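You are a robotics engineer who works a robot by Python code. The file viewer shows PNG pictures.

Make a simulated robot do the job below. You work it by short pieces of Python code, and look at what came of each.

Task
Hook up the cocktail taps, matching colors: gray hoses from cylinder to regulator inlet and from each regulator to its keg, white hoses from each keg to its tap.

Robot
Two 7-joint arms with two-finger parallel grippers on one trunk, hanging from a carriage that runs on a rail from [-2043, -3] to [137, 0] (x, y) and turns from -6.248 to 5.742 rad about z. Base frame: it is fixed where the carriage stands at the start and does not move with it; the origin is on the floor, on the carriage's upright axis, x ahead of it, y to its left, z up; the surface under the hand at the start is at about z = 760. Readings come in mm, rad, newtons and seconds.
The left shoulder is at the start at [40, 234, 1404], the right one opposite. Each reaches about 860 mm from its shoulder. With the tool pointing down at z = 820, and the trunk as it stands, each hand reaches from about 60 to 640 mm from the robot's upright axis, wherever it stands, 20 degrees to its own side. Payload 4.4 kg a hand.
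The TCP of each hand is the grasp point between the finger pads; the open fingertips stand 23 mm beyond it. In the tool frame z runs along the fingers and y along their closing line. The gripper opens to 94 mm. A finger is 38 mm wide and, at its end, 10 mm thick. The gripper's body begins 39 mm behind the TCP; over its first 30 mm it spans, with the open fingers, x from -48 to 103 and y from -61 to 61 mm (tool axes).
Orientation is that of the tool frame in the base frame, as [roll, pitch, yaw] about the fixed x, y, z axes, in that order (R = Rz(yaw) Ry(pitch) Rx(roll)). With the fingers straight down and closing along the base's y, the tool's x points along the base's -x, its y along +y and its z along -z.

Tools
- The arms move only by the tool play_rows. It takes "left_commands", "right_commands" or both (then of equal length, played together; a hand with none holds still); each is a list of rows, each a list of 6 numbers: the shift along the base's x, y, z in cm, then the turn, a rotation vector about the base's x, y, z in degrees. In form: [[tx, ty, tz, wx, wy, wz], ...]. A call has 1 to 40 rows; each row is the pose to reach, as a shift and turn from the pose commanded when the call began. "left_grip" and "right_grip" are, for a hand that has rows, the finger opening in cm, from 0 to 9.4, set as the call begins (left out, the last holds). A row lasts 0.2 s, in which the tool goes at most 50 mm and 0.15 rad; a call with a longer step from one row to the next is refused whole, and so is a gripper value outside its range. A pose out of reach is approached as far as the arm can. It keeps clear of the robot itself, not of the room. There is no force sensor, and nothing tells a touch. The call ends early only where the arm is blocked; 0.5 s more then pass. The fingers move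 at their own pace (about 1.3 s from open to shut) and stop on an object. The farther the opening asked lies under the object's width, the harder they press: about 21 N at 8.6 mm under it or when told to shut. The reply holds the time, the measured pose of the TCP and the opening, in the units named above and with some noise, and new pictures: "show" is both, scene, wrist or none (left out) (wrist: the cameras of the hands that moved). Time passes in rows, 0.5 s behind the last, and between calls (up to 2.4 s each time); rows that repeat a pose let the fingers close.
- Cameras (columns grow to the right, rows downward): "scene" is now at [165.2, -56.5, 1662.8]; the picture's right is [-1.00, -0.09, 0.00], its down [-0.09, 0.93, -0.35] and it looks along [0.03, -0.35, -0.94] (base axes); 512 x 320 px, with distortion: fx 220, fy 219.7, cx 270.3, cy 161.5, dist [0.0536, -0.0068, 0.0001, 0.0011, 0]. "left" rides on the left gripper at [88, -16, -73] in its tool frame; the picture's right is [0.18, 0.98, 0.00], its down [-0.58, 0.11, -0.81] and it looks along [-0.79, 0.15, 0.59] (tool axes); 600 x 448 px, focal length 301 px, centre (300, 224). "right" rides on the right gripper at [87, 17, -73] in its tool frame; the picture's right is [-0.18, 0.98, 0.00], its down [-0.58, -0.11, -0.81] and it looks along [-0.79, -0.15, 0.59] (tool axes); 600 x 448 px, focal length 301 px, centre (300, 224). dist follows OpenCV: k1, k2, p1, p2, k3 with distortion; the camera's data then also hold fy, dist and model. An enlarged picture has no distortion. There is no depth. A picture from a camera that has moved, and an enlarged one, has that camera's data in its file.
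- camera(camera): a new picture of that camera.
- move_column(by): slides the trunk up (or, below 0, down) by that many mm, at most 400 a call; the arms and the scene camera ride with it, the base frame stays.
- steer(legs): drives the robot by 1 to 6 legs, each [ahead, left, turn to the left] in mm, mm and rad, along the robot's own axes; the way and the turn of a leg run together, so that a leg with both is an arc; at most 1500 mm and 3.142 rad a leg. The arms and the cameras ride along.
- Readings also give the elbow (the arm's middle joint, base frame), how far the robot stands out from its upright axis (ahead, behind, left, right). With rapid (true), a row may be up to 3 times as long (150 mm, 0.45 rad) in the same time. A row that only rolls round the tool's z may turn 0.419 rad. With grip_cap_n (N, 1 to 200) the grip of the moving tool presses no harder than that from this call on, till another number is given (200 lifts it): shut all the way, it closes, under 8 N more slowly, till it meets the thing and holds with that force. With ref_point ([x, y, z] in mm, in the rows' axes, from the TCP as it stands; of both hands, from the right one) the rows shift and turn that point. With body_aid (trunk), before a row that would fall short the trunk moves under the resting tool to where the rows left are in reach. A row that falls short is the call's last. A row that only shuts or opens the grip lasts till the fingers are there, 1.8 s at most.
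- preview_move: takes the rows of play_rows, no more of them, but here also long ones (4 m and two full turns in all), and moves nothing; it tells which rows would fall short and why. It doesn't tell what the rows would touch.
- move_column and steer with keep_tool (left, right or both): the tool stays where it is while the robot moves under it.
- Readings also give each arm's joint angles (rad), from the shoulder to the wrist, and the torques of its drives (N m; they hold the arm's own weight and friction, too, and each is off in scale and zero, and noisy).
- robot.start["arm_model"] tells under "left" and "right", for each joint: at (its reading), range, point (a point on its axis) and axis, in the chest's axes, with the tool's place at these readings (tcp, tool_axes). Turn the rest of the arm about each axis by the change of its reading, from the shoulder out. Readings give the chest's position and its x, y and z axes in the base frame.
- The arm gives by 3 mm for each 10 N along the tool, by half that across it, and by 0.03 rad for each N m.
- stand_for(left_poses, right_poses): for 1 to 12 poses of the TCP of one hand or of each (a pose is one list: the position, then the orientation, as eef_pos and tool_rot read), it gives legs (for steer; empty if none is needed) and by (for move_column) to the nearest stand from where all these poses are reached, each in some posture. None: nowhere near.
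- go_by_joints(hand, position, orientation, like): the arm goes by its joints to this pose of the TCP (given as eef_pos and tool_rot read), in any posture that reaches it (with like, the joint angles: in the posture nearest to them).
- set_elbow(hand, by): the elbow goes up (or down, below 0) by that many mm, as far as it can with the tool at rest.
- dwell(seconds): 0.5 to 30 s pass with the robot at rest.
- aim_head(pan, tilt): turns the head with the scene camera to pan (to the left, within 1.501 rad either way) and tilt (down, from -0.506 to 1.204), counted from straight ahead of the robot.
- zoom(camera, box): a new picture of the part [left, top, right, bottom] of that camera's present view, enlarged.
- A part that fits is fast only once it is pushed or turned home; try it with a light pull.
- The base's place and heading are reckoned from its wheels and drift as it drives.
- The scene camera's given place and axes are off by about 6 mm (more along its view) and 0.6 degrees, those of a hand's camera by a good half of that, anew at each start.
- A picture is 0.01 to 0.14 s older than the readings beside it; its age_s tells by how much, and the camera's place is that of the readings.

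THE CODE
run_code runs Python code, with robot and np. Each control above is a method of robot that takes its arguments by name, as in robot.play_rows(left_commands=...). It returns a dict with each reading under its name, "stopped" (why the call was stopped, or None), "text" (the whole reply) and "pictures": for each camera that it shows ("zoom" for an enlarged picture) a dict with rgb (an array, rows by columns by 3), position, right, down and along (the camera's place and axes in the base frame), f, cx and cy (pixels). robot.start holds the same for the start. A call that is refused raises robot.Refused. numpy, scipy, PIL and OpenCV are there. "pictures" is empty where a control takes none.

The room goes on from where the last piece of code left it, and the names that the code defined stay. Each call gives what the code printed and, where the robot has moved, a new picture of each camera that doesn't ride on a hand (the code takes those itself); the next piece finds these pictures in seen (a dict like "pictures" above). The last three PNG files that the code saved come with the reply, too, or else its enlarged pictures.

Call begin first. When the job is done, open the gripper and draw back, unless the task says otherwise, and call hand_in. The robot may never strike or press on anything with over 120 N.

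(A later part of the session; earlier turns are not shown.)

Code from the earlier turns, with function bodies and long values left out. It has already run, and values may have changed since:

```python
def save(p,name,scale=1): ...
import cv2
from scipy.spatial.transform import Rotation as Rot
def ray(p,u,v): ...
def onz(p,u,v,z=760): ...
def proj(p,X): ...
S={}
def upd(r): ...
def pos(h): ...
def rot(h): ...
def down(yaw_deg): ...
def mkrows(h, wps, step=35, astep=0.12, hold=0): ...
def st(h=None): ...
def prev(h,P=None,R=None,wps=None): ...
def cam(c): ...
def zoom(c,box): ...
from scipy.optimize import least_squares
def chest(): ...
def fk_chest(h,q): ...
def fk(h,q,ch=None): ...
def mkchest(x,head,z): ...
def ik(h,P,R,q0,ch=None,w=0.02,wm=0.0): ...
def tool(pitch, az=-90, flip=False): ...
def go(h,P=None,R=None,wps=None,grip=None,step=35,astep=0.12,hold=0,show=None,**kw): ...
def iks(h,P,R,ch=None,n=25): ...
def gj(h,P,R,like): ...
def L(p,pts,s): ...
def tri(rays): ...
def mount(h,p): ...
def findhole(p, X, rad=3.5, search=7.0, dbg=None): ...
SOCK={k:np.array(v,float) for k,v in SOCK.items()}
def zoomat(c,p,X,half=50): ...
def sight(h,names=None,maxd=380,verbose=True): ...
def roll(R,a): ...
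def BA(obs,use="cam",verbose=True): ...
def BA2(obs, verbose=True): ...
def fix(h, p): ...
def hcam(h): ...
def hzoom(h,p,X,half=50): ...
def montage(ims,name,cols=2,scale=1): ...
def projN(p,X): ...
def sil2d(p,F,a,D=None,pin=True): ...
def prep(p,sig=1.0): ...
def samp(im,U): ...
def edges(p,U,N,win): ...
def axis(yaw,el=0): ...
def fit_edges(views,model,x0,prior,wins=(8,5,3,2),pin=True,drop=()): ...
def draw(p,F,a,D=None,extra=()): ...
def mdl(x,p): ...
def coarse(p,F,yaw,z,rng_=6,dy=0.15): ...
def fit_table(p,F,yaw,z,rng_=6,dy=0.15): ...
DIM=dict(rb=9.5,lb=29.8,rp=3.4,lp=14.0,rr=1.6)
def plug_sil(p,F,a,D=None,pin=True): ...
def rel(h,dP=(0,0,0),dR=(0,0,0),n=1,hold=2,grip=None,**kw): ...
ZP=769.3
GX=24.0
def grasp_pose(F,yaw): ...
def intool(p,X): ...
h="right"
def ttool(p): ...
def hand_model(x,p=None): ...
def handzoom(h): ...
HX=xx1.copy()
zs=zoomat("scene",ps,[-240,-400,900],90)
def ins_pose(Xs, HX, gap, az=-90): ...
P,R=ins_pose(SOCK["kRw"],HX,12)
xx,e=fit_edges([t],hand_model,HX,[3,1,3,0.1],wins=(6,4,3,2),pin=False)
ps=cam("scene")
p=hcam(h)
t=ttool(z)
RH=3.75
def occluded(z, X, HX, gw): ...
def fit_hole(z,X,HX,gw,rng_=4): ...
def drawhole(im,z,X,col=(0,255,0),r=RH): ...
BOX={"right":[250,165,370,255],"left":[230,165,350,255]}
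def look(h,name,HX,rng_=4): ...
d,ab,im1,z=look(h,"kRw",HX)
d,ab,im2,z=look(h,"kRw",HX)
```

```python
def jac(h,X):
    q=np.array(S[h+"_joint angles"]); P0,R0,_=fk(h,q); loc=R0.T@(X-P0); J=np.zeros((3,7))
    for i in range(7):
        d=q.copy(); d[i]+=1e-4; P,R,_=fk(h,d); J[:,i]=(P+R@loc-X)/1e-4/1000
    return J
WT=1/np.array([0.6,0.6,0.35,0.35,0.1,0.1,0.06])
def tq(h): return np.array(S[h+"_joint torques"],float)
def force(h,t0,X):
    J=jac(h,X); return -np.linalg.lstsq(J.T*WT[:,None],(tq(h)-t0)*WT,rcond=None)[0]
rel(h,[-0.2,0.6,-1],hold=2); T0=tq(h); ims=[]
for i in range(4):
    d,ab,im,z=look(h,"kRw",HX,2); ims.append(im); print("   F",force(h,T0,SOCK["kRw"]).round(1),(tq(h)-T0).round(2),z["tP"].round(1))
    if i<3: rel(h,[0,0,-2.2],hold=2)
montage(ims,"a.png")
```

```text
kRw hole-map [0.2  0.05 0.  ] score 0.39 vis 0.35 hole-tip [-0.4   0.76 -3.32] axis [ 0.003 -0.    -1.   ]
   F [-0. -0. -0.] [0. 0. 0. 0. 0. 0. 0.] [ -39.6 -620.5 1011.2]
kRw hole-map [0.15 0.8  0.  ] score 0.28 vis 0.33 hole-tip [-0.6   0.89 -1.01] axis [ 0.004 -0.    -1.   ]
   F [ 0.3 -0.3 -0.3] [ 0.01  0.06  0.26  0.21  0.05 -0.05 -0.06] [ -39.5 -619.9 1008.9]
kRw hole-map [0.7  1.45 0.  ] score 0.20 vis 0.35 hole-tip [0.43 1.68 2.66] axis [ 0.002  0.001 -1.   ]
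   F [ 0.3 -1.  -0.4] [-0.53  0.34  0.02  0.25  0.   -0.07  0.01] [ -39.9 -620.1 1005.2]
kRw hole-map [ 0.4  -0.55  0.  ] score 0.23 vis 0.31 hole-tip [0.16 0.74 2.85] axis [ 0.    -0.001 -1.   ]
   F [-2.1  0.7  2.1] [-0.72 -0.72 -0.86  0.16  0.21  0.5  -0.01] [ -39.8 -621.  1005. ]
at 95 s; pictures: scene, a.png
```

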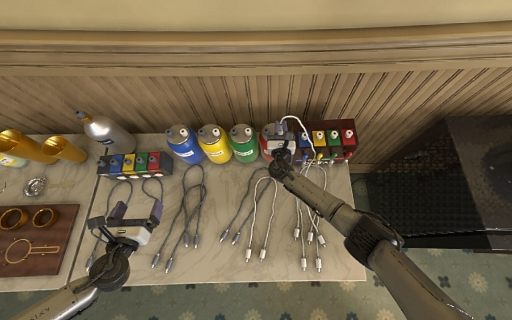

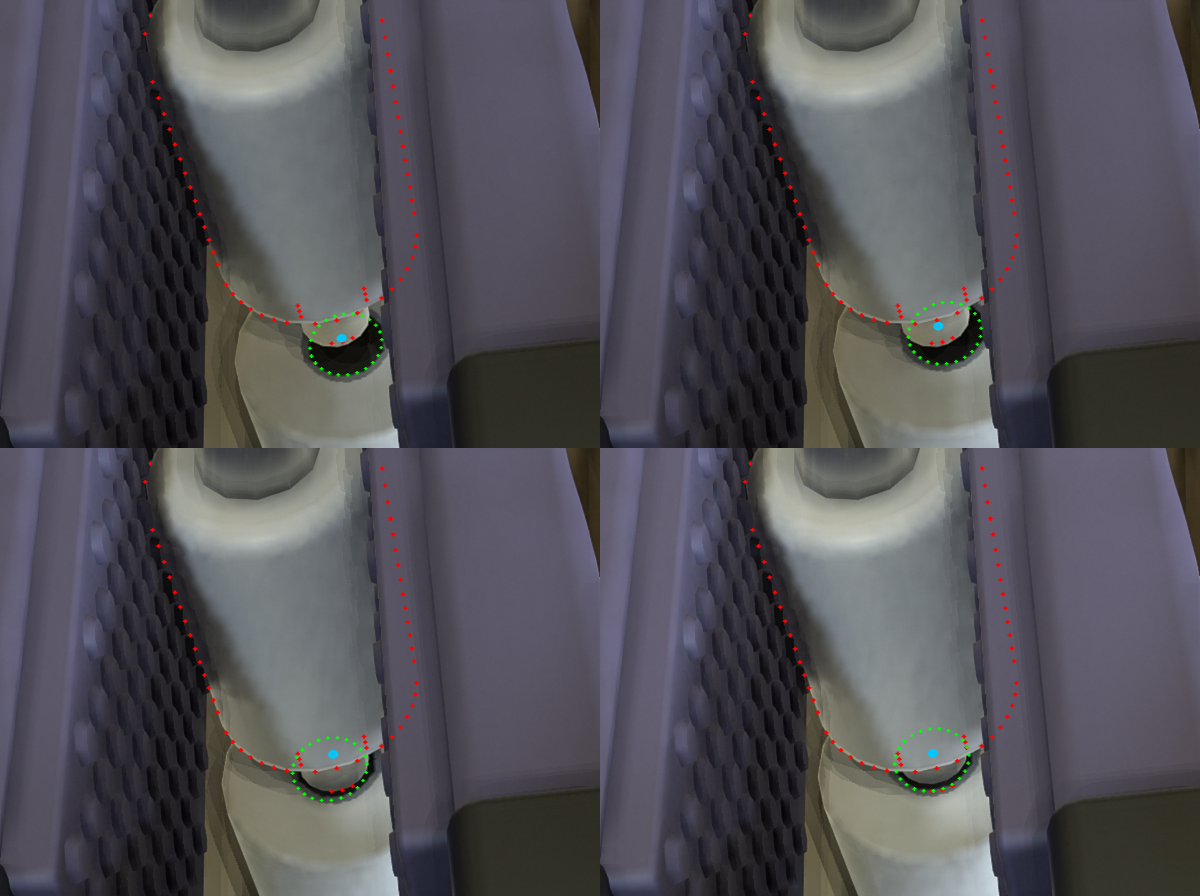

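```python
def depth(h,name,HX):
    z=fix(h,zoom(h,BOX[h])); F,a,_=hand_model(HX); tip=z["tP"]+z["tR"]@(F+a*DIM["lp"]); return SOCK[name]-tip,z
ims=[]
for i in range(6):
    rel(h,[0,0.1,-2.2],hold=2); d,z=depth(h,"kRw",HX); f=force(h,T0,SOCK["kRw"]); print(d.round(1),"F",f.round(1),(tq(h)-T0).round(2)); ims.append(draw(ttool(z),*hand_model(HX)))
    if np.linalg.norm(f)>12: break
montage(ims,"a.png",3,0.8)
```

```text
[-0.4  0.6  5.3] F [-2.6  1.1  4.2] [-2.41 -0.93 -0.82 -0.42  0.41  0.73  0.05]
[-0.   0.8  7.4] F [-2.   0.2  3.3] [-2.19 -1.29 -0.96 -0.66  0.29  0.5   0.11]
[0.1 0.3 8.2] F [-1.4  1.4  5.9] [-3.26  0.44 -0.69 -1.45  0.6   0.67  0.07]
[0.1 0.7 9.7] F [-1.7  0.6 10. ] [-5.51  0.88 -1.89 -2.96  1.1   1.04  0.01]
[-0.6  0.4 10.2] F [-2.6  3.4 13.3] [-5.98  1.42 -1.81 -3.77  1.32  1.3  -0.02]
at 99 s; pictures: scene, a.png
```

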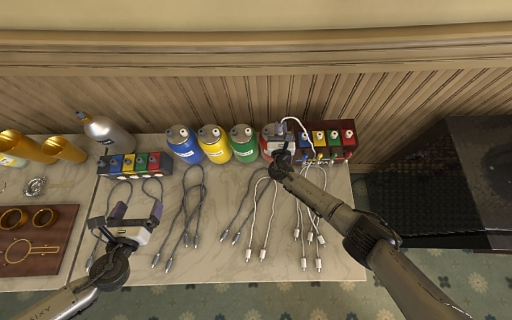

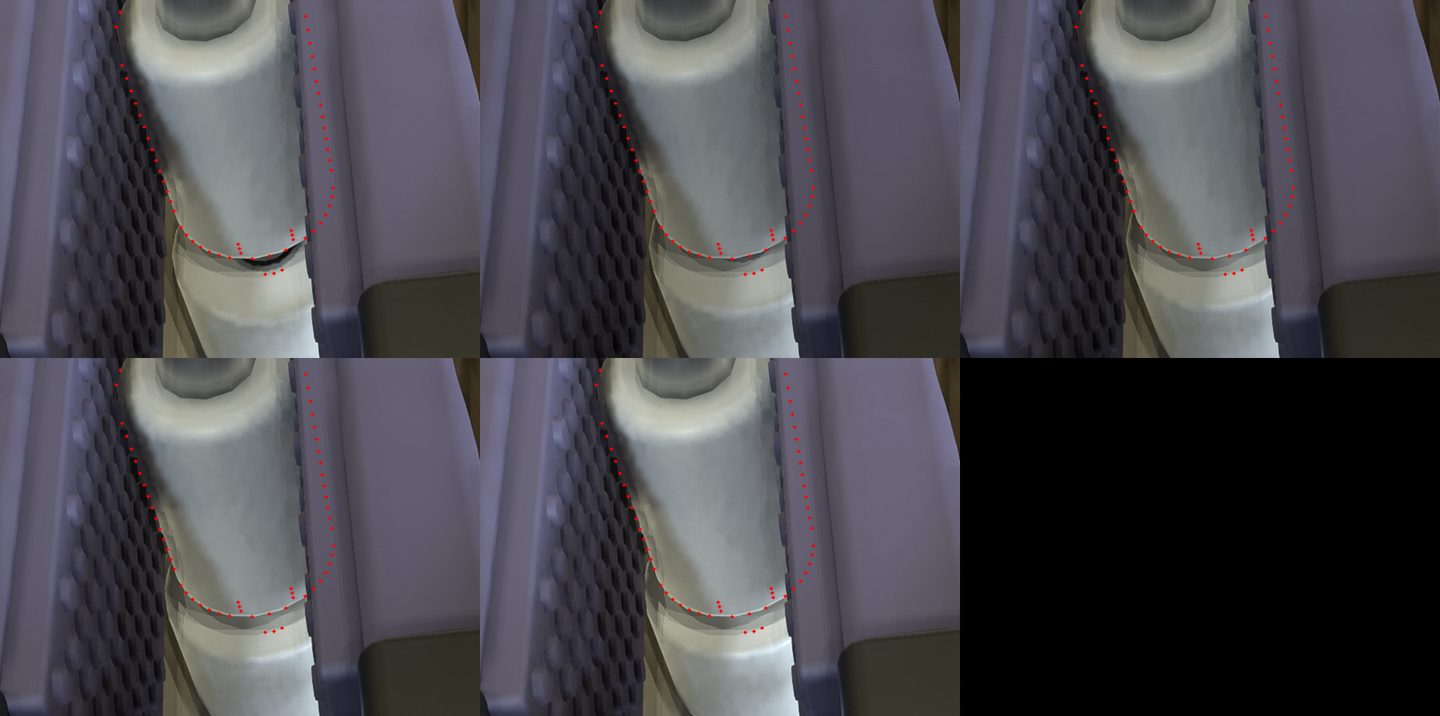

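```python
ims=[]
for i in range(6):
    rel(h,[0,0,-1.5],hold=2); d,z=depth(h,"kRw",HX); f=force(h,T0,SOCK["kRw"]); print(d.round(1),"F",f.round(1),"axis",(z["tR"]@hand_model(HX)[1]).round(3)); ims.append(draw(ttool(z),*hand_model(HX)))
    if np.linalg.norm(f)>24: break
montage(ims,"a.png",3,0.8)
```

```text
[-1.   0.9 14.1] F [-2.6  2.9  9.8] axis [-0.001 -0.006 -1.   ]
[-0.7  1.3 14.5] F [-1.7  2.8 11. ] axis [ 0.001 -0.008 -1.   ]
[-0.7  1.1 14.8] F [-1.7  2.8 12.9] axis [ 0.001 -0.012 -1.   ]
[-0.6  0.  14.4] F [-2.4  4.  18.7] axis [ 0.    -0.015 -1.   ]
[-1.   1.2 14.8] F [-3.   4.  22.3] axis [ 0.001 -0.02  -1.   ]
[-0.   1.7 16.5] F [-3.   5.4 22.4] axis [ 0.002 -0.022 -1.   ]
at 103 s; pictures: scene, a.png
```

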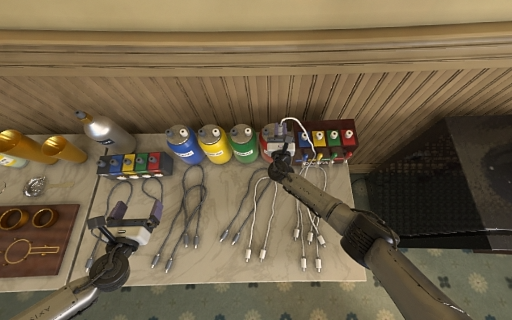

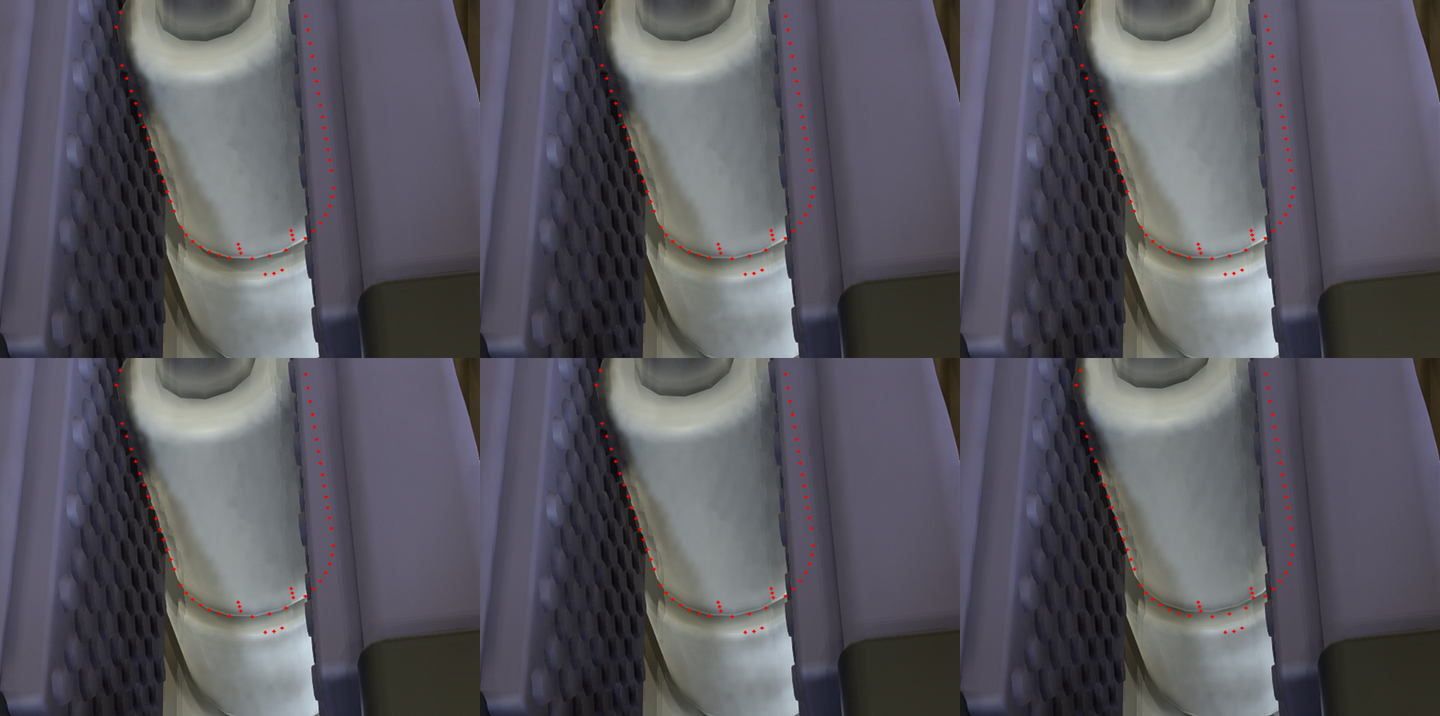

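```python
ims=[]
for dz in [5,3,2,1.5,1.5]:
    rel(h,[0,0,dz],hold=2); d,z=depth(h,"kRw",HX); f=force(h,T0,SOCK["kRw"]); print(d.round(1),"F",f.round(1),"axis",(z["tR"]@hand_model(HX)[1]).round(3)); ims.append(draw(ttool(z),*hand_model(HX)))
    if f[2]<-4: break
montage(ims,"a.png",3,0.8)
```

```text
[ 0.2  1.6 15.9] F [-1.3  1.   9.1] axis [ 0.001 -0.014 -1.   ]
[ 0.1  1.1 16.2] F [ 0.2 -2.6 -1.3] axis [ 0.    -0.004 -1.   ]
[-0.1  0.8 15.3] F [ 0.6 -4.7 -5.4] axis [ 0.005 -0.001 -1.   ]
at 105 s; pictures: scene, a.png
```

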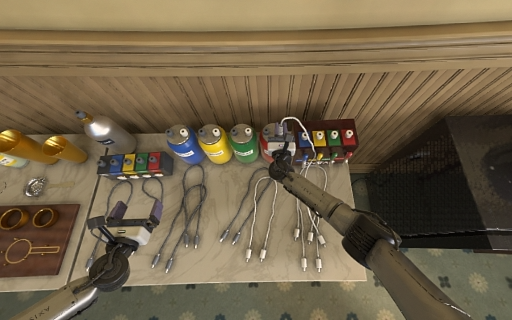

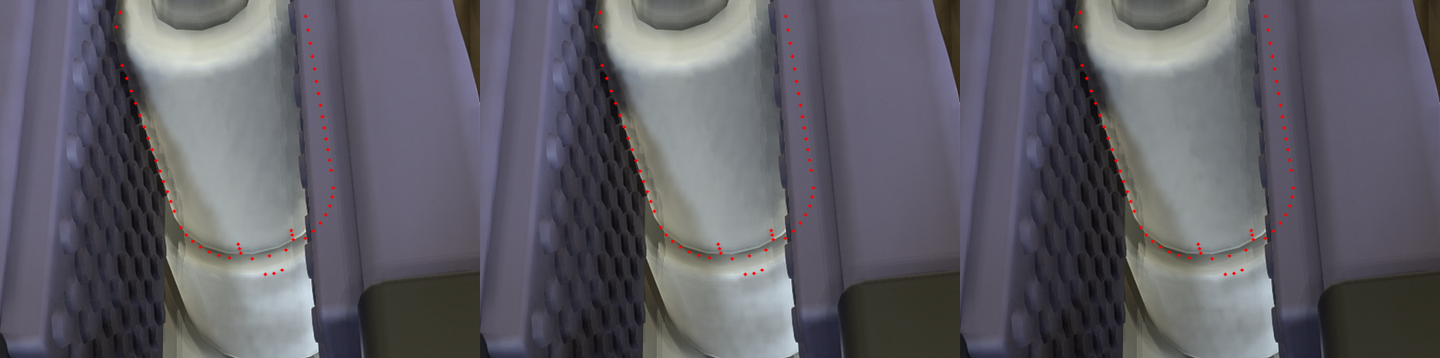

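```python
rel(h,[0,0,-1.5],hold=1); rel(h,hold=0,grip=34); rel(h,hold=1)
rel(h,[0,70,6],n=5,hold=1); p=hcam(h); z=hzoom(h,p,SOCK["kRw"]+[0,0,10],70); st(h)
go(h,[-230,-330,1080],tool(30),hold=2)
montage([p,z],"b.png")
ps=cam("scene"); save(zoomat("scene",ps,[-140,-400,850],110),"a.png",2); save(cam(h),"c.png",1.5)
```

```text
right [ -40.3 -550.1  997.3] [-175.7  -88.9  -94.8] grip 33.8 q [0.36, 0.162, -1.042, 1.25, -1.34, -0.916, -1.269] elbow [-271.3, -184.5, 1106.7]
at 111 s; pictures: scene, b.png, a.png, c.png
```

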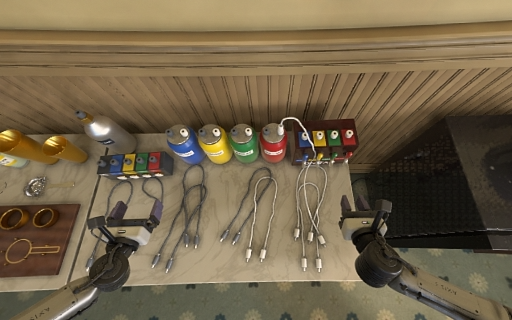

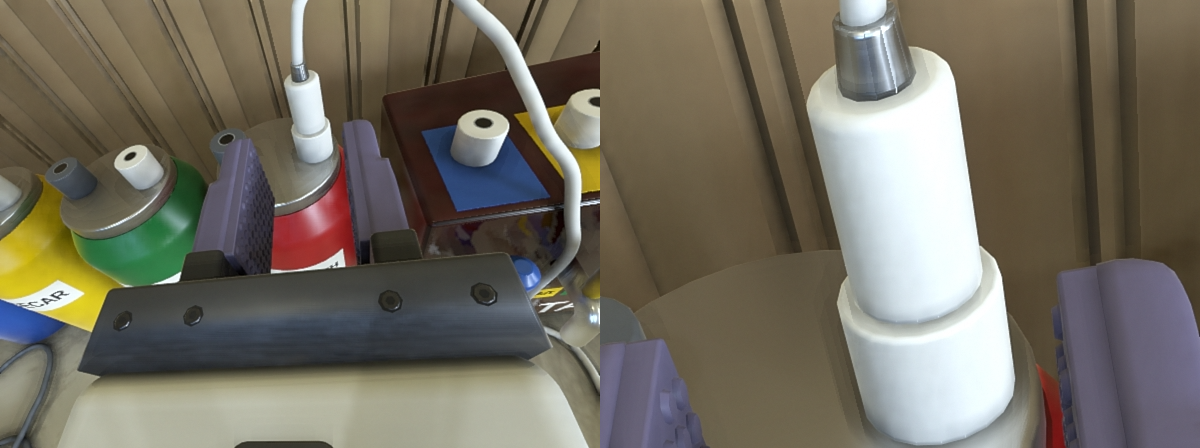

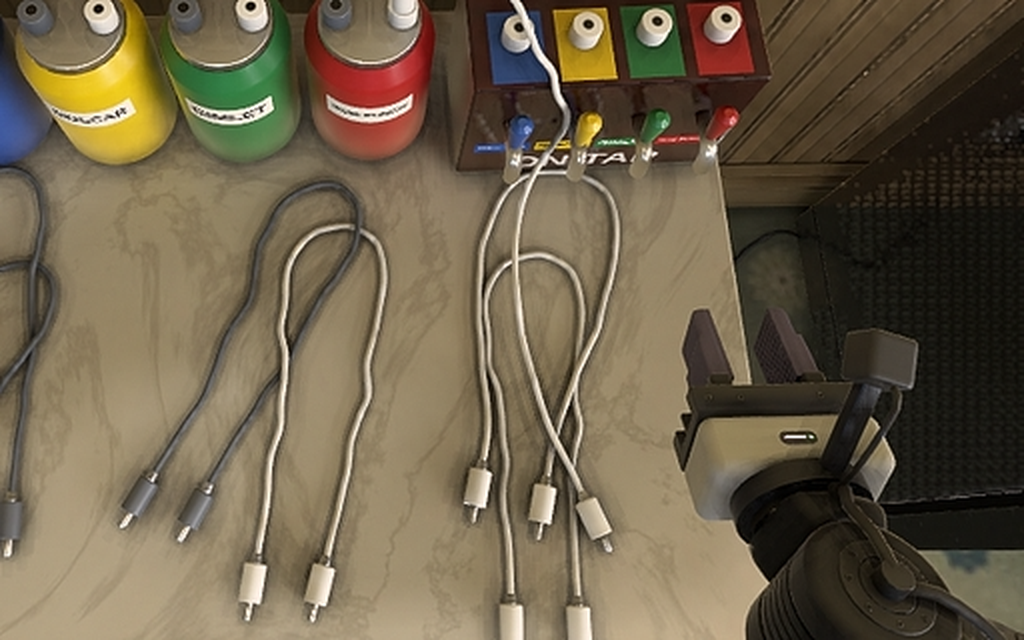

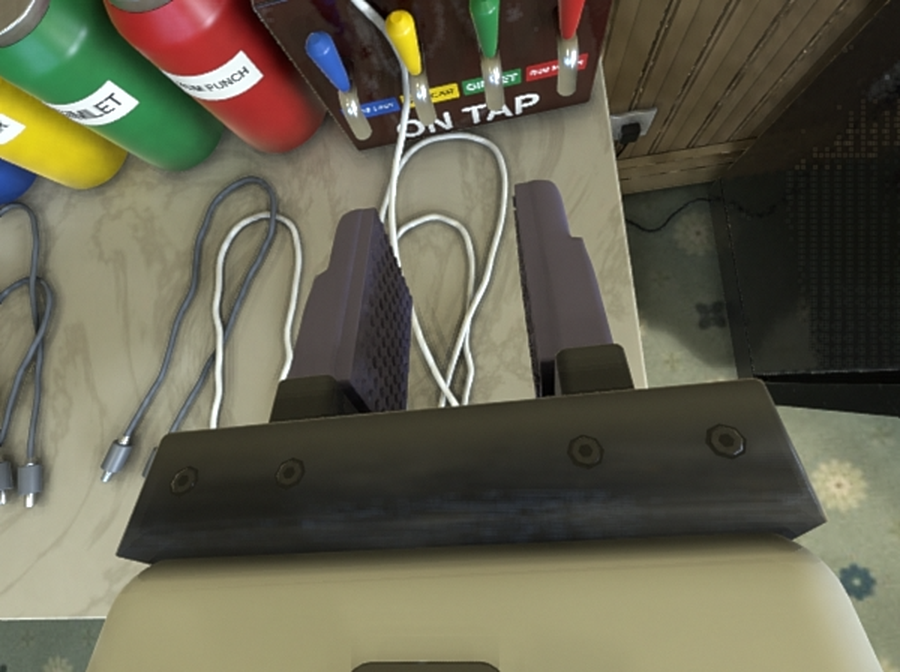

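```python
ps=cam("scene"); SO=[]
for n in ["kBg","kBw","kYg","kYw","kGg","kGw","kRg","tY","tG","tR"]:
    z=zoomat("scene",ps,SOCK[n],43); b=findhole(z,SOCK[n],search=20)
    if b: SO.append((SOCK[n],np.array([(b[1]-z["cx"])/z["f"],(b[2]-z["cy"])/z["f"]]))); print(n,np.round(b,2),(np.array(b[1:3])-proj(z,SOCK[n])).round(1))
cR=np.c_[ps["right"],ps["down"],ps["along"]]
def f(x):
    R=cR@Rot.from_rotvec(x[3:]/1000).as_matrix(); C=ps["position"]+cR@x[:3]
    return np.r_[np.concatenate([(lambda c:c[:2]-xy*c[2])(R.T@(X-C)) for X,xy in SO])/0.5,x[:3]/6,x[3:]/8]
s=least_squares(f,np.zeros(6),loss="soft_l1"); SC=s.x; print(SC.round(1),s.fun[:-6].round(1))
def sfix(p):
    q=dict(p); cR=np.c_[p["right"],p["down"],p["along"]]; q["position"]=p["position"]+cR@SC[:3]
    q["right"],q["down"],q["along"]=(cR@Rot.from_rotvec(SC[3:]/1000).as_matrix()).T; return q
def szoom(X,half=60):
    ps=sfix(cam("scene")); return sfix(zoomat("scene",ps,X,half))
def ortho(p,x0,x1,y0,y1,z=769,s=2.0,grid=50):
    # top view: right = -x, down = +y, with a labelled grid
    xs=np.arange(x1,x0,-1/s); ys=np.arange(y0,y1,1/s); X=np.stack([*np.meshgrid(xs,ys),np.full((len(ys),len(xs)),z)],-1)
    U=(projN(p,X)-0.5).astype(np.float32); im=cv2.remap(p["rgb"],U[...,0].copy(),U[...,1].copy(),cv2.INTER_CUBIC)
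    for gx in range(int(np.ceil(x0/grid))*grid,int(x1)+1,grid):
        u=int((x1-gx)*s); cv2.putText(im,str(gx),(u-14,12),0,0.4,(255,255,0),1)
        for gy in range(int(np.ceil(y0/grid))*grid,int(y1)+1,grid):
            v=int((gy-y0)*s); cv2.drawMarker(im,(u,v),(0,255,255),0,7,1)
            cv2.putText(im,str(gy),(0,v+4),0,0.4,(255,255,0),1)
    return im
z=szoom([-130,-300,769],75); save({"rgb":ortho(z,-330,130,-450,-120,s=2.4)},"a.png")
```

```text
kBg [  0.55 249.24 163.38  10.19] [-2.9  3.5]
kBw [  0.7  253.35 162.13   8.74] [-1.9  3. ]
kYg [  0.58 255.59 160.52   9.78] [-0.7  2.1]
kYw [  0.7  252.66 159.11   8.23] [0.2 1.4]
kGg [  0.58 253.63 160.4    9.15] [1.6 0.8]
kGw [  0.69 256.19 158.92   8.5 ] [2.8 0.1]
kRg [  0.56 263.11 159.94   9.43] [ 5.1 -0.9]
tY [  0.54 269.21 155.3    8.96] [10.3 -3.3]
tG [  0.52 268.69 157.08   8.96] [11.9 -4.3]
tR [  0.54 274.5  156.     9.58] [13.5 -5.2]
[-0.3 -0.7 13.2  0.4 -4.7  7.7] [-0.2  0.3 -0.1  0.1  0.   0.1  0.3  0.   0.4 -0.4  0.4 -0.4 -0.5 -0.2 -0.2 -0.  -0.2  0.2  0.1  0.3]
at 111 s; pictures: a.png
```

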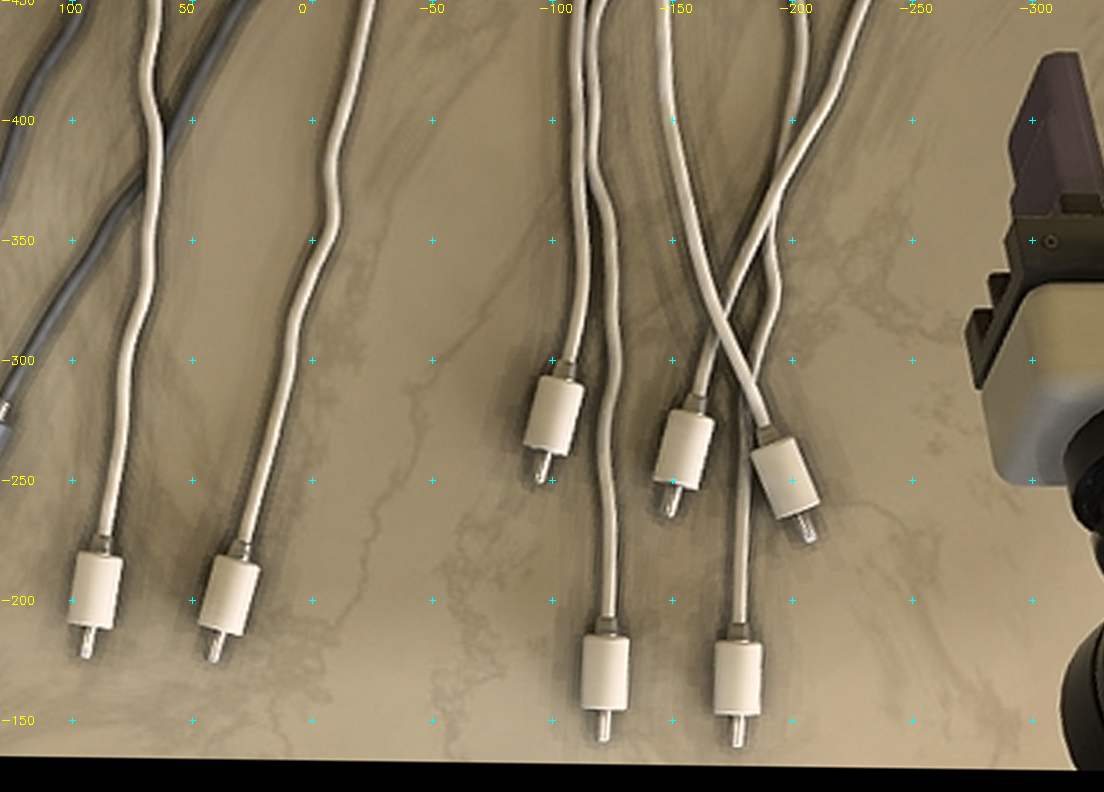

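```python
def fused(h): 
    p=hcam(h); return p["tP"],Rot.from_matrix(p["tR"])
def hover(h,F,yaw,via=(),opening=34,H=70):
    F=np.array([F[0],F[1],ZP],float); P,R=grasp_pose(F,yaw)
    go(h,wps=list(via)+[(P+[0,0,H],R)],grip=opening,hold=3)
    p=hcam(h); z=hzoom(h,p,F-axis(yaw)*10,90); F,yaw,e=fit_table(z,F,yaw,ZP,9,0.2); im1=draw(z,F,axis(yaw))
    P,R=grasp_pose(F,yaw); rel(h,P+[0,0,24]-z["tP"],(R*Rot.from_matrix(z["tR"]).inv()).as_rotvec(),n=3,hold=3)
    p=hcam(h); z=hzoom(h,p,F-axis(yaw)*10,90); F,yaw,e=fit_table(z,F,yaw,ZP,3,0.04)
    xx,e2=fit_edges([z],lambda x,p:(x[:3],axis(x[3],x[4]),DIM),np.r_[F,yaw,0],[3,3,3,.2,.1],wins=(5,3,2),pin=False)
    print("plug",F.round(1),"yaw %.1f"%np.degrees(yaw),"e %.2f"%e,"in tool",intool(z,F).round(1),"| free",xx.round(2))
    montage([p,im1,draw(z,F,axis(yaw))],"a.png",3,0.85)
    return F,yaw,z
def grab(h,F,yaw,z,dz=0,lift=40):
    P,R=grasp_pose(F,yaw); P=P+[0,0,dz]; T0=tq(h)
    rel(h,P+[0,0,6]-z["tP"],(R*Rot.from_matrix(z["tR"]).inv()).as_rotvec(),n=3,hold=2)
    p=hcam(h); z2=hzoom(h,p,F-axis(yaw)*10,90); F1,yaw1,e=fit_table(z2,F,yaw,ZP,1.5,0.0)
    P1,R=grasp_pose(F1,yaw1); d=P1+[0,0,dz]-z2["tP"]; d[2]=0.5*d[2]-3.0; d[:2]=np.clip(d[:2],-1.5,1.5)
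    rel(h,d,n=2,hold=2); p=hcam(h); f=force(h,T0,F)
    print("down: tcp z %.1f"%p["tP"][2],"F",f.round(1),"expected in tool",intool(p,F1).round(1))
    ez=p["tP"][2]-ZP
    rel(h,hold=0,grip=0); rel(h,hold=1)
    z=handzoom(h); t=ttool(z); xx0,e=fit_edges([t],hand_model,[-GX,0.1,ez,0],[3,0.5,0.4,0.01],wins=(10,6,4,3,2),pin=False); im0=draw(t,*hand_model(xx0))
    rel(h,[0,0,lift],n=2+int(lift/25),hold=2); z=handzoom(h); t=ttool(z)
    xx,e1=fit_edges([t],hand_model,xx0,[0.5,0.3,0.3,0.01],wins=(5,3,2),pin=False)
    print("in hand",xx0.round(3),"%.2f"%e,"lifted",xx.round(3),"%.2f"%e1,"grip",S[h+"_grip_width"])
    montage([im0,draw(t,*hand_model(xx))],"b.png")
    return xx
F,yaw,z=hover(h,[-203,-238],np.radians(110),via=[([-220,-270,950],tool(70,-80))],opening=30)
```

```text
plug [-202.2 -236.5  769.3] yaw 112.1 e 0.50 in tool [-24.6   0.   39.4] | free [-202.4  -235.6   768.26    1.96   -0.01]
at 115 s; pictures: scene, a.png
```

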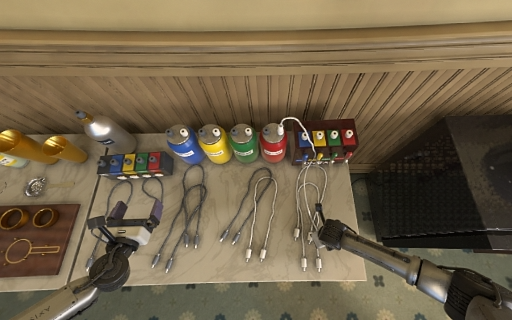

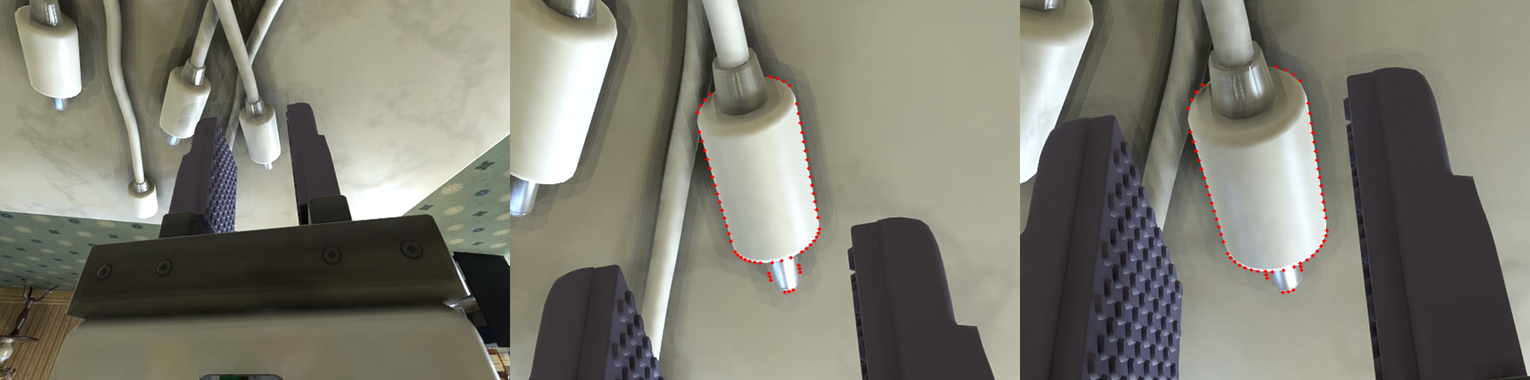

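```python
HX=grab(h,F,yaw,z,dz=4.8,lift=15); save(cam(h),"c.png")
```

```text
down: tcp z 790.4 F [-0.1  0.2 -0.1] expected in tool [-23.6   0.   21.2]
in hand [-22.037   0.702  17.896   0.022] 0.18 lifted [-21.969   0.695  17.855   0.027] 0.18 grip 17.7
at 119 s; pictures: scene, b.png, c.png
```

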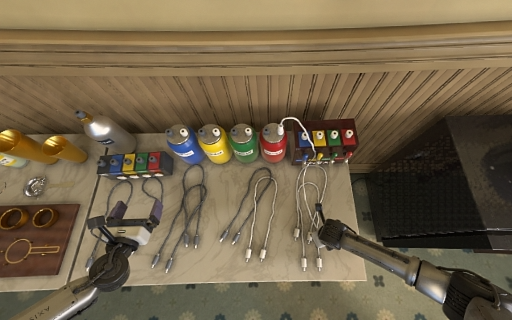

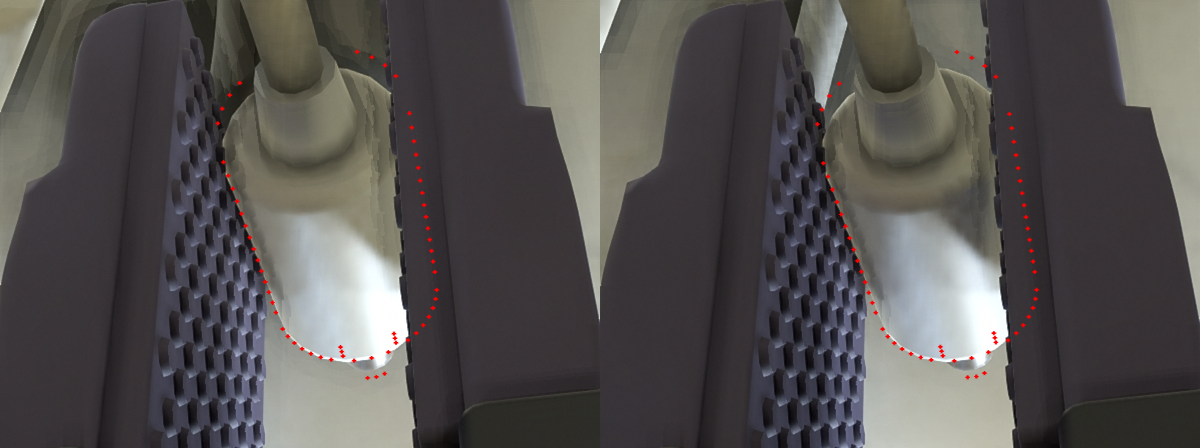

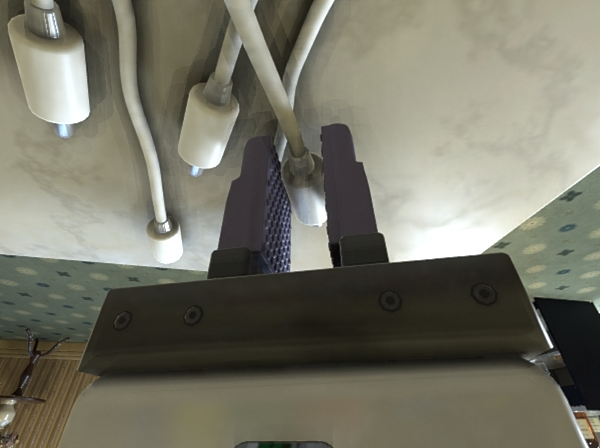

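```python
def place(h,F,yaw,zt,opening=34,H=25):
    P,R=grasp_pose(np.array([F[0],F[1],ZP]),yaw); P[2]=zt
    go(h,wps=[(P+[0,0,H],R),(P+[0,0,5],R)],step=20,hold=2); Pf,_=fused(h); rel(h,[0,0,zt-Pf[2]],hold=2)
    rel(h,hold=0,grip=opening); rel(h,hold=2); rel(h,[0,0,30],n=2,hold=1)
place(h,[-262,-255],np.radians(118),791.0)
F,yaw,z=hover(h,[-262,-255],np.radians(118),opening=36,H=50)
```

```text
plug [-260.8 -253.6  769.3] yaw 120.8 e 0.05 in tool [-23.8  -0.1  39.1] | free [-260.91 -253.49  769.18    2.11    0.  ]
at 126 s; pictures: scene, a.png
```

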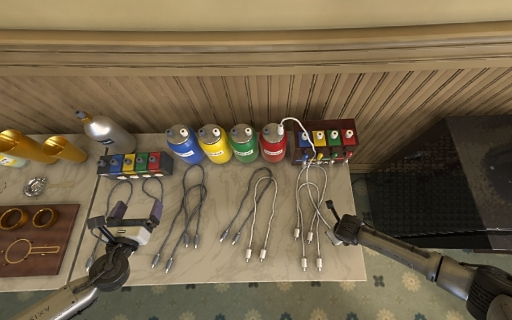

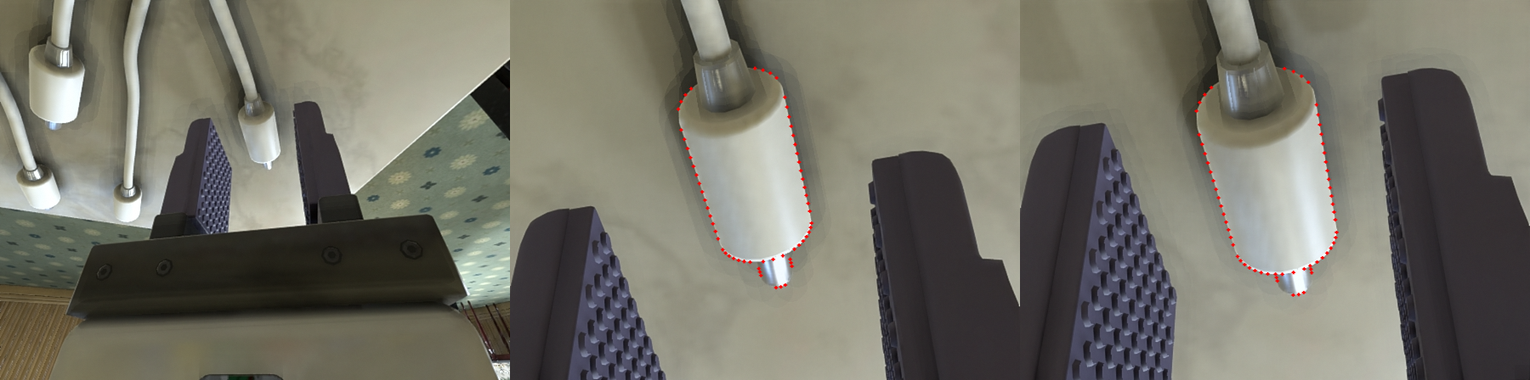

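```python
HX=grab(h,F,yaw,z)
go(h,wps=[([-220,-290,960],tool(75,-70)),([-230,-330,1130],tool(20,-80)),([-260,-400,1230],tool(0,-90))],step=30,hold=3); st(h)
save(szoom([-170,-520,1050],90),"a.png",2); save(cam(h),"c.png")
```

```text
down: tcp z 784.8 F [-0.2 -0.4  1.1] expected in tool [-23.2  -0.3  15.3]
in hand [-24.984   0.078  15.934  -0.002] 0.16 lifted [-24.985   0.117  16.083   0.015] 0.17 grip 18.0
right [-260.1 -402.  1228.6] [-154.2  -89.8 -116.1] grip 18.0 q [-0.009, 0.958, -0.691, 2.436, -0.833, -1.044, -1.682] elbow [-530.7, -57.4, 1220.9]
at 136 s; pictures: scene, b.png, a.png, c.png
```

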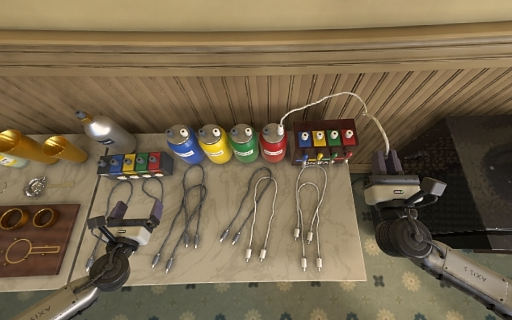

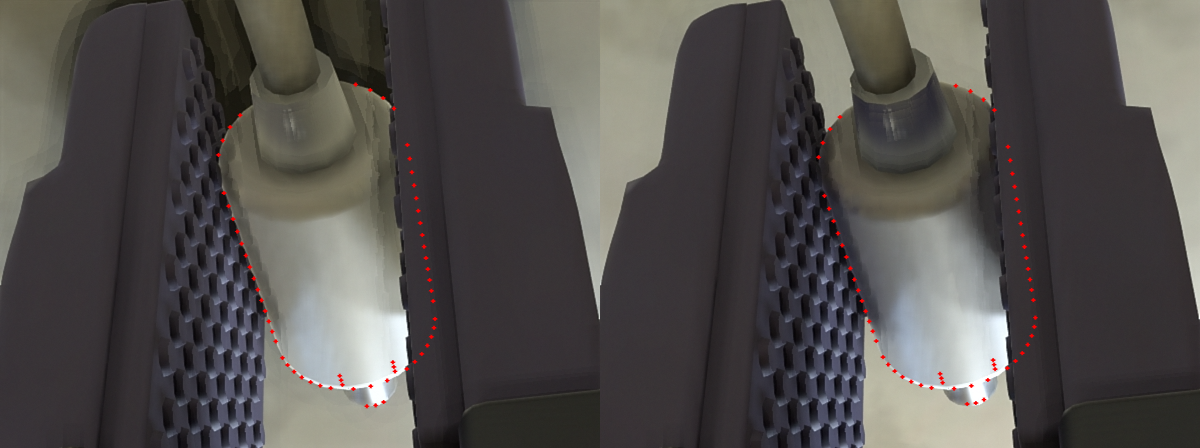

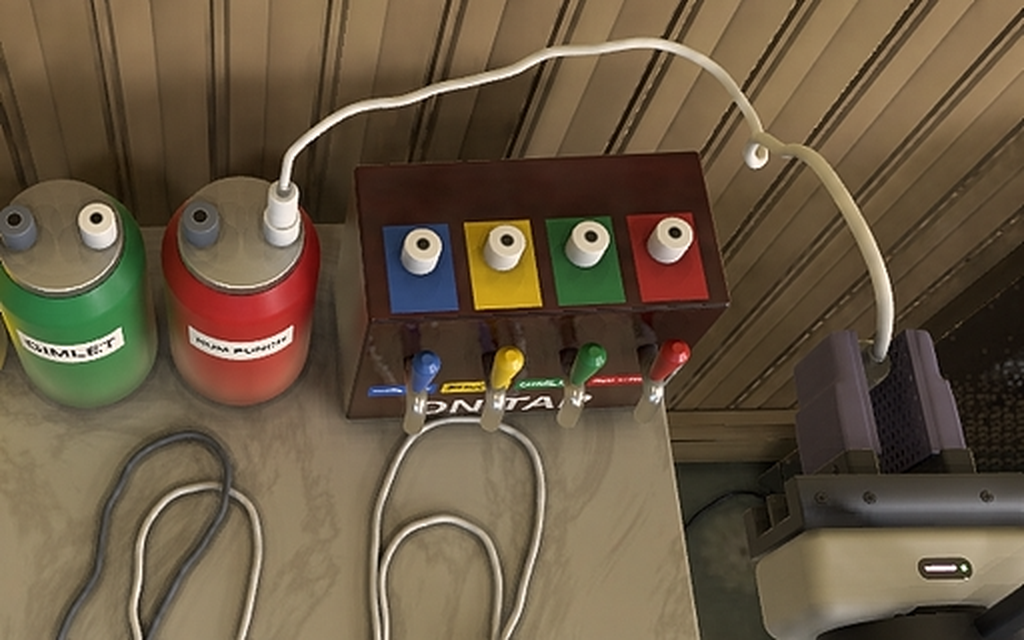

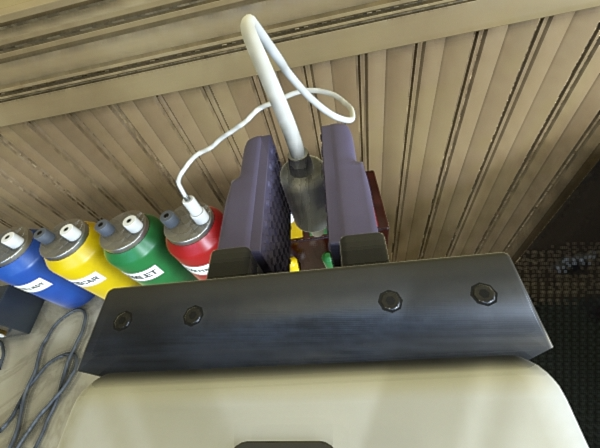

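```python
HX=np.array([-24.985,0.1,15.95,0.008])
P,R=ins_pose(SOCK["tR"],HX,12)
go(h,wps=[([-297,-600,1190],R),([-297,-625,1090],R),(P+[0,0,20],R),(P,R)],step=25,hold=4); st(h)
d,ab,im1,z=look(h,"tR",HX)
save(szoom([-170,-620,1000],90),"a.png",2); montage([cam(h),im1],"b.png")
```

```text
right [-296.4 -600.  1021.4] [-171.9  -89.8  -97.9] grip 18.0 q [0.272, 0.508, -0.646, 1.318, -1.546, -0.483, -0.946] elbow [-399.5, -152.2, 1134.7]
tR hole-map [-0.45 -0.3   0.  ] score 0.47 vis 0.40 hole-tip [ -0.47  -2.06 -12.65] axis [ 0.001 -0.004 -1.   ]
at 141 s; pictures: scene, a.png, b.png
```

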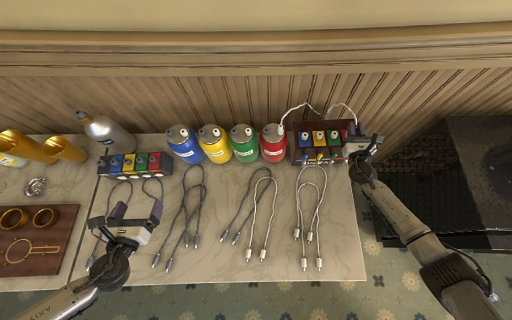

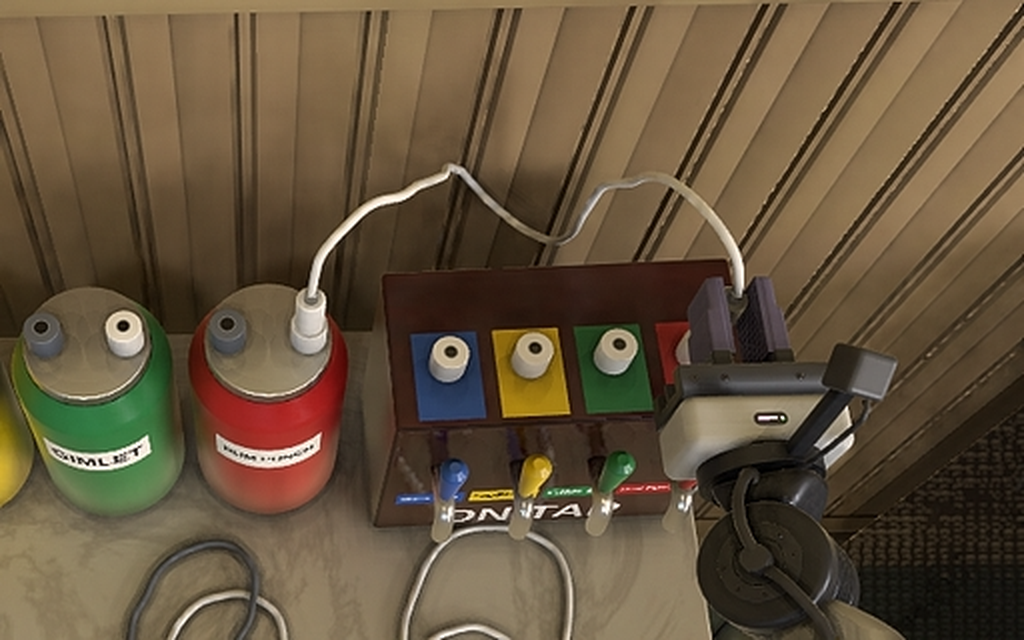

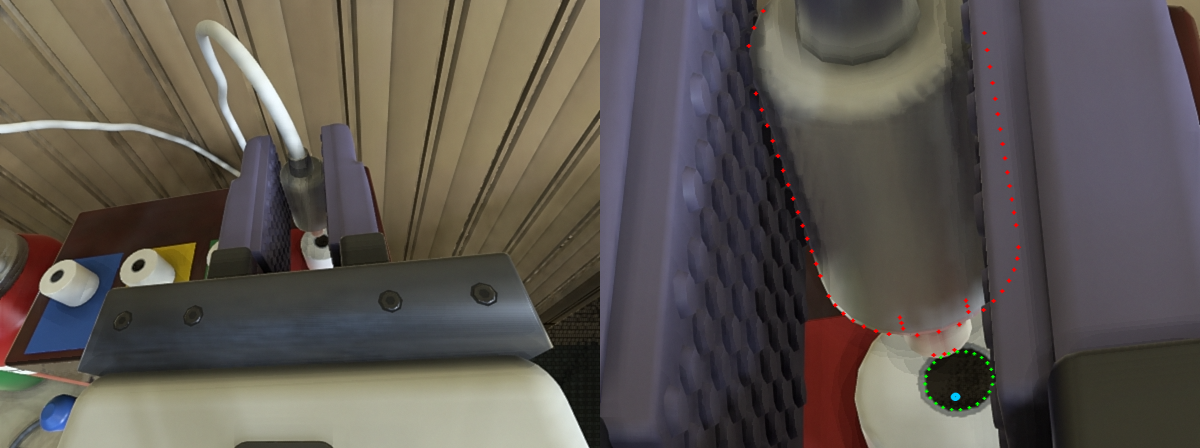

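```python
def look(h,name,HX,rng_=4,zs=None,cum=0):
    z=fix(h,zoom(h,BOX[h]))
    if zs is not None:
        zs.append(z["tP"][2]-cum); dz=np.mean(zs)+cum-z["tP"][2]; z["tP"]=z["tP"]+[0,0,dz]; z["position"]=z["position"]+[0,0,dz]
    X,sc,vis=fit_hole(z,SOCK[name],HX,S[h+"_grip_width"],rng_)
    F,a,_=hand_model(HX); tip=z["tP"]+z["tR"]@(F+a*DIM["lp"]); ab=z["tR"]@a
    im=drawhole(draw(ttool(z),F,a),z,X); drawhole(im,z,np.r_[tip[:2],X[2]],(0,200,255),0.3)
    print(name,"hole-map",(X-SOCK[name]).round(2),"score %.2f vis %.2f"%(sc,vis),"hole-tip",(X-tip).round(2),"axis",ab.round(3))
    z["sc"]=sc
    return X-tip,ab,im,z
def align(h,name,HX):
    zs=[];cum=0;ims=[]
    d,ab,im,z=look(h,name,HX,4,zs,cum); ims.append(im); assert z["sc"]>0.15
    m=np.array([d[0],d[1],d[2]+7]); 
    F,a,_=hand_model(HX); tipoff=z["tR"]@(F+a*DIM["lp"])
    rel(h,m,np.cross(ab,[0,0,-1]),n=2,hold=3,ref_point=[float(v) for v in tipoff]); cum+=m[2]
    d,ab,im,z=look(h,name,HX,3,zs,cum); ims.append(im)
    m=np.array([d[0]*0.9,d[1]*0.9,d[2]+4]); rel(h,m,hold=2); cum+=m[2]
    d,ab,im,z=look(h,name,HX,2,zs,cum); ims.append(im)
    montage(ims,"a.png",3,0.8)
    return d
def push(h,name,HX,d):
    Xs=SOCK[name]; T0=tq(h); rel(h,[d[0]*0.8,d[1]*0.8,d[2]+1.5],hold=2); T0=(T0+tq(h))/2; ims=[]; log=[]; fmax=0; ok=False; n13=0
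    for i in range(16):
        stp=2.5 if fmax<9 else 1.6
        rel(h,[0,0,-stp],hold=1); d,z=depth(h,name,HX); f=force(h,T0,Xs); fmax=max(fmax,f[2]); log.append("%.1f:%.0f"%(d[2],f[2]))
        if i in(1,4): ims.append(draw(ttool(z),*hand_model(HX)))
        if d[2]<5 and f[2]>8: print("MISSED",f.round(1)); break
        if np.hypot(f[0],f[1])>9: print("SIDE LOAD",f.round(1)); break
        if d[2]>12.8 and f[2]>15.5: ok=True; break
        if f[2]>21: print("HIGH"); break
    ims.append(draw(ttool(z),*hand_model(HX))); print("depth:force"," ".join(log),"last F",f.round(1))
    if ok:
        log=[]
        for i in range(6):
            rel(h,[0,0,float(np.clip((f[2]+5)/3.0,1.0,5))],hold=1); d,z=depth(h,name,HX); f=force(h,T0,Xs); log.append("%.1f:%.0f"%(d[2],f[2]))
            if f[2]<-3.5 or d[2]<11: break
        ok=f[2]<-3.5 and d[2]>12.5; print("pull"," ".join(log),"held" if ok else "NOT HELD"); ims.append(draw(ttool(z),*hand_model(HX)))
        if ok: rel(h,[0,0,-1.3],hold=1)
    montage(ims,"b.png",4,0.62)
    return ok
def release(h,name,back=70,opening=32):
    rel(h,hold=0,grip=opening); rel(h,hold=1)
    b=-rot(h).apply([0,0,1]); rel(h,b*back+[0,0,6],n=5,hold=1); p=hcam(h); z=hzoom(h,p,SOCK[name]+[0,0,10],70)
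    montage([p,z],"c.png")
d=align(h,"tR",HX)
assert np.hypot(d[0],d[1])<1.2
ok=push(h,"tR",HX,d)
if ok: release(h,"tR")
```

```text
tR hole-map [-0.45 -0.3   0.  ] score 0.47 vis 0.40 hole-tip [ -0.47  -2.06 -12.65] axis [ 0.001 -0.004 -1.   ]
tR hole-map [-0.35 -0.75  0.  ] score 0.40 vis 0.46 hole-tip [ 0.59  0.2  -6.89] axis [-0.008  0.005 -1.   ]
tR hole-map [ 1.   -0.55  0.  ] score 0.29 vis 0.33 hole-tip [-0.53  0.28 -3.89] axis [-0.008  0.004 -1.   ]
depth:force 0.5:-1 2.5:0 4.0:2 6.2:3 9.1:5 9.8:8 9.8:11 13.2:8 14.2:11 14.5:15 14.2:21 last F [ 1.2  8.6 21.4]
pull 14.8:9 14.2:-3 14.1:-9 held
at 154 s; pictures: scene, a.png, b.png, c.png
```

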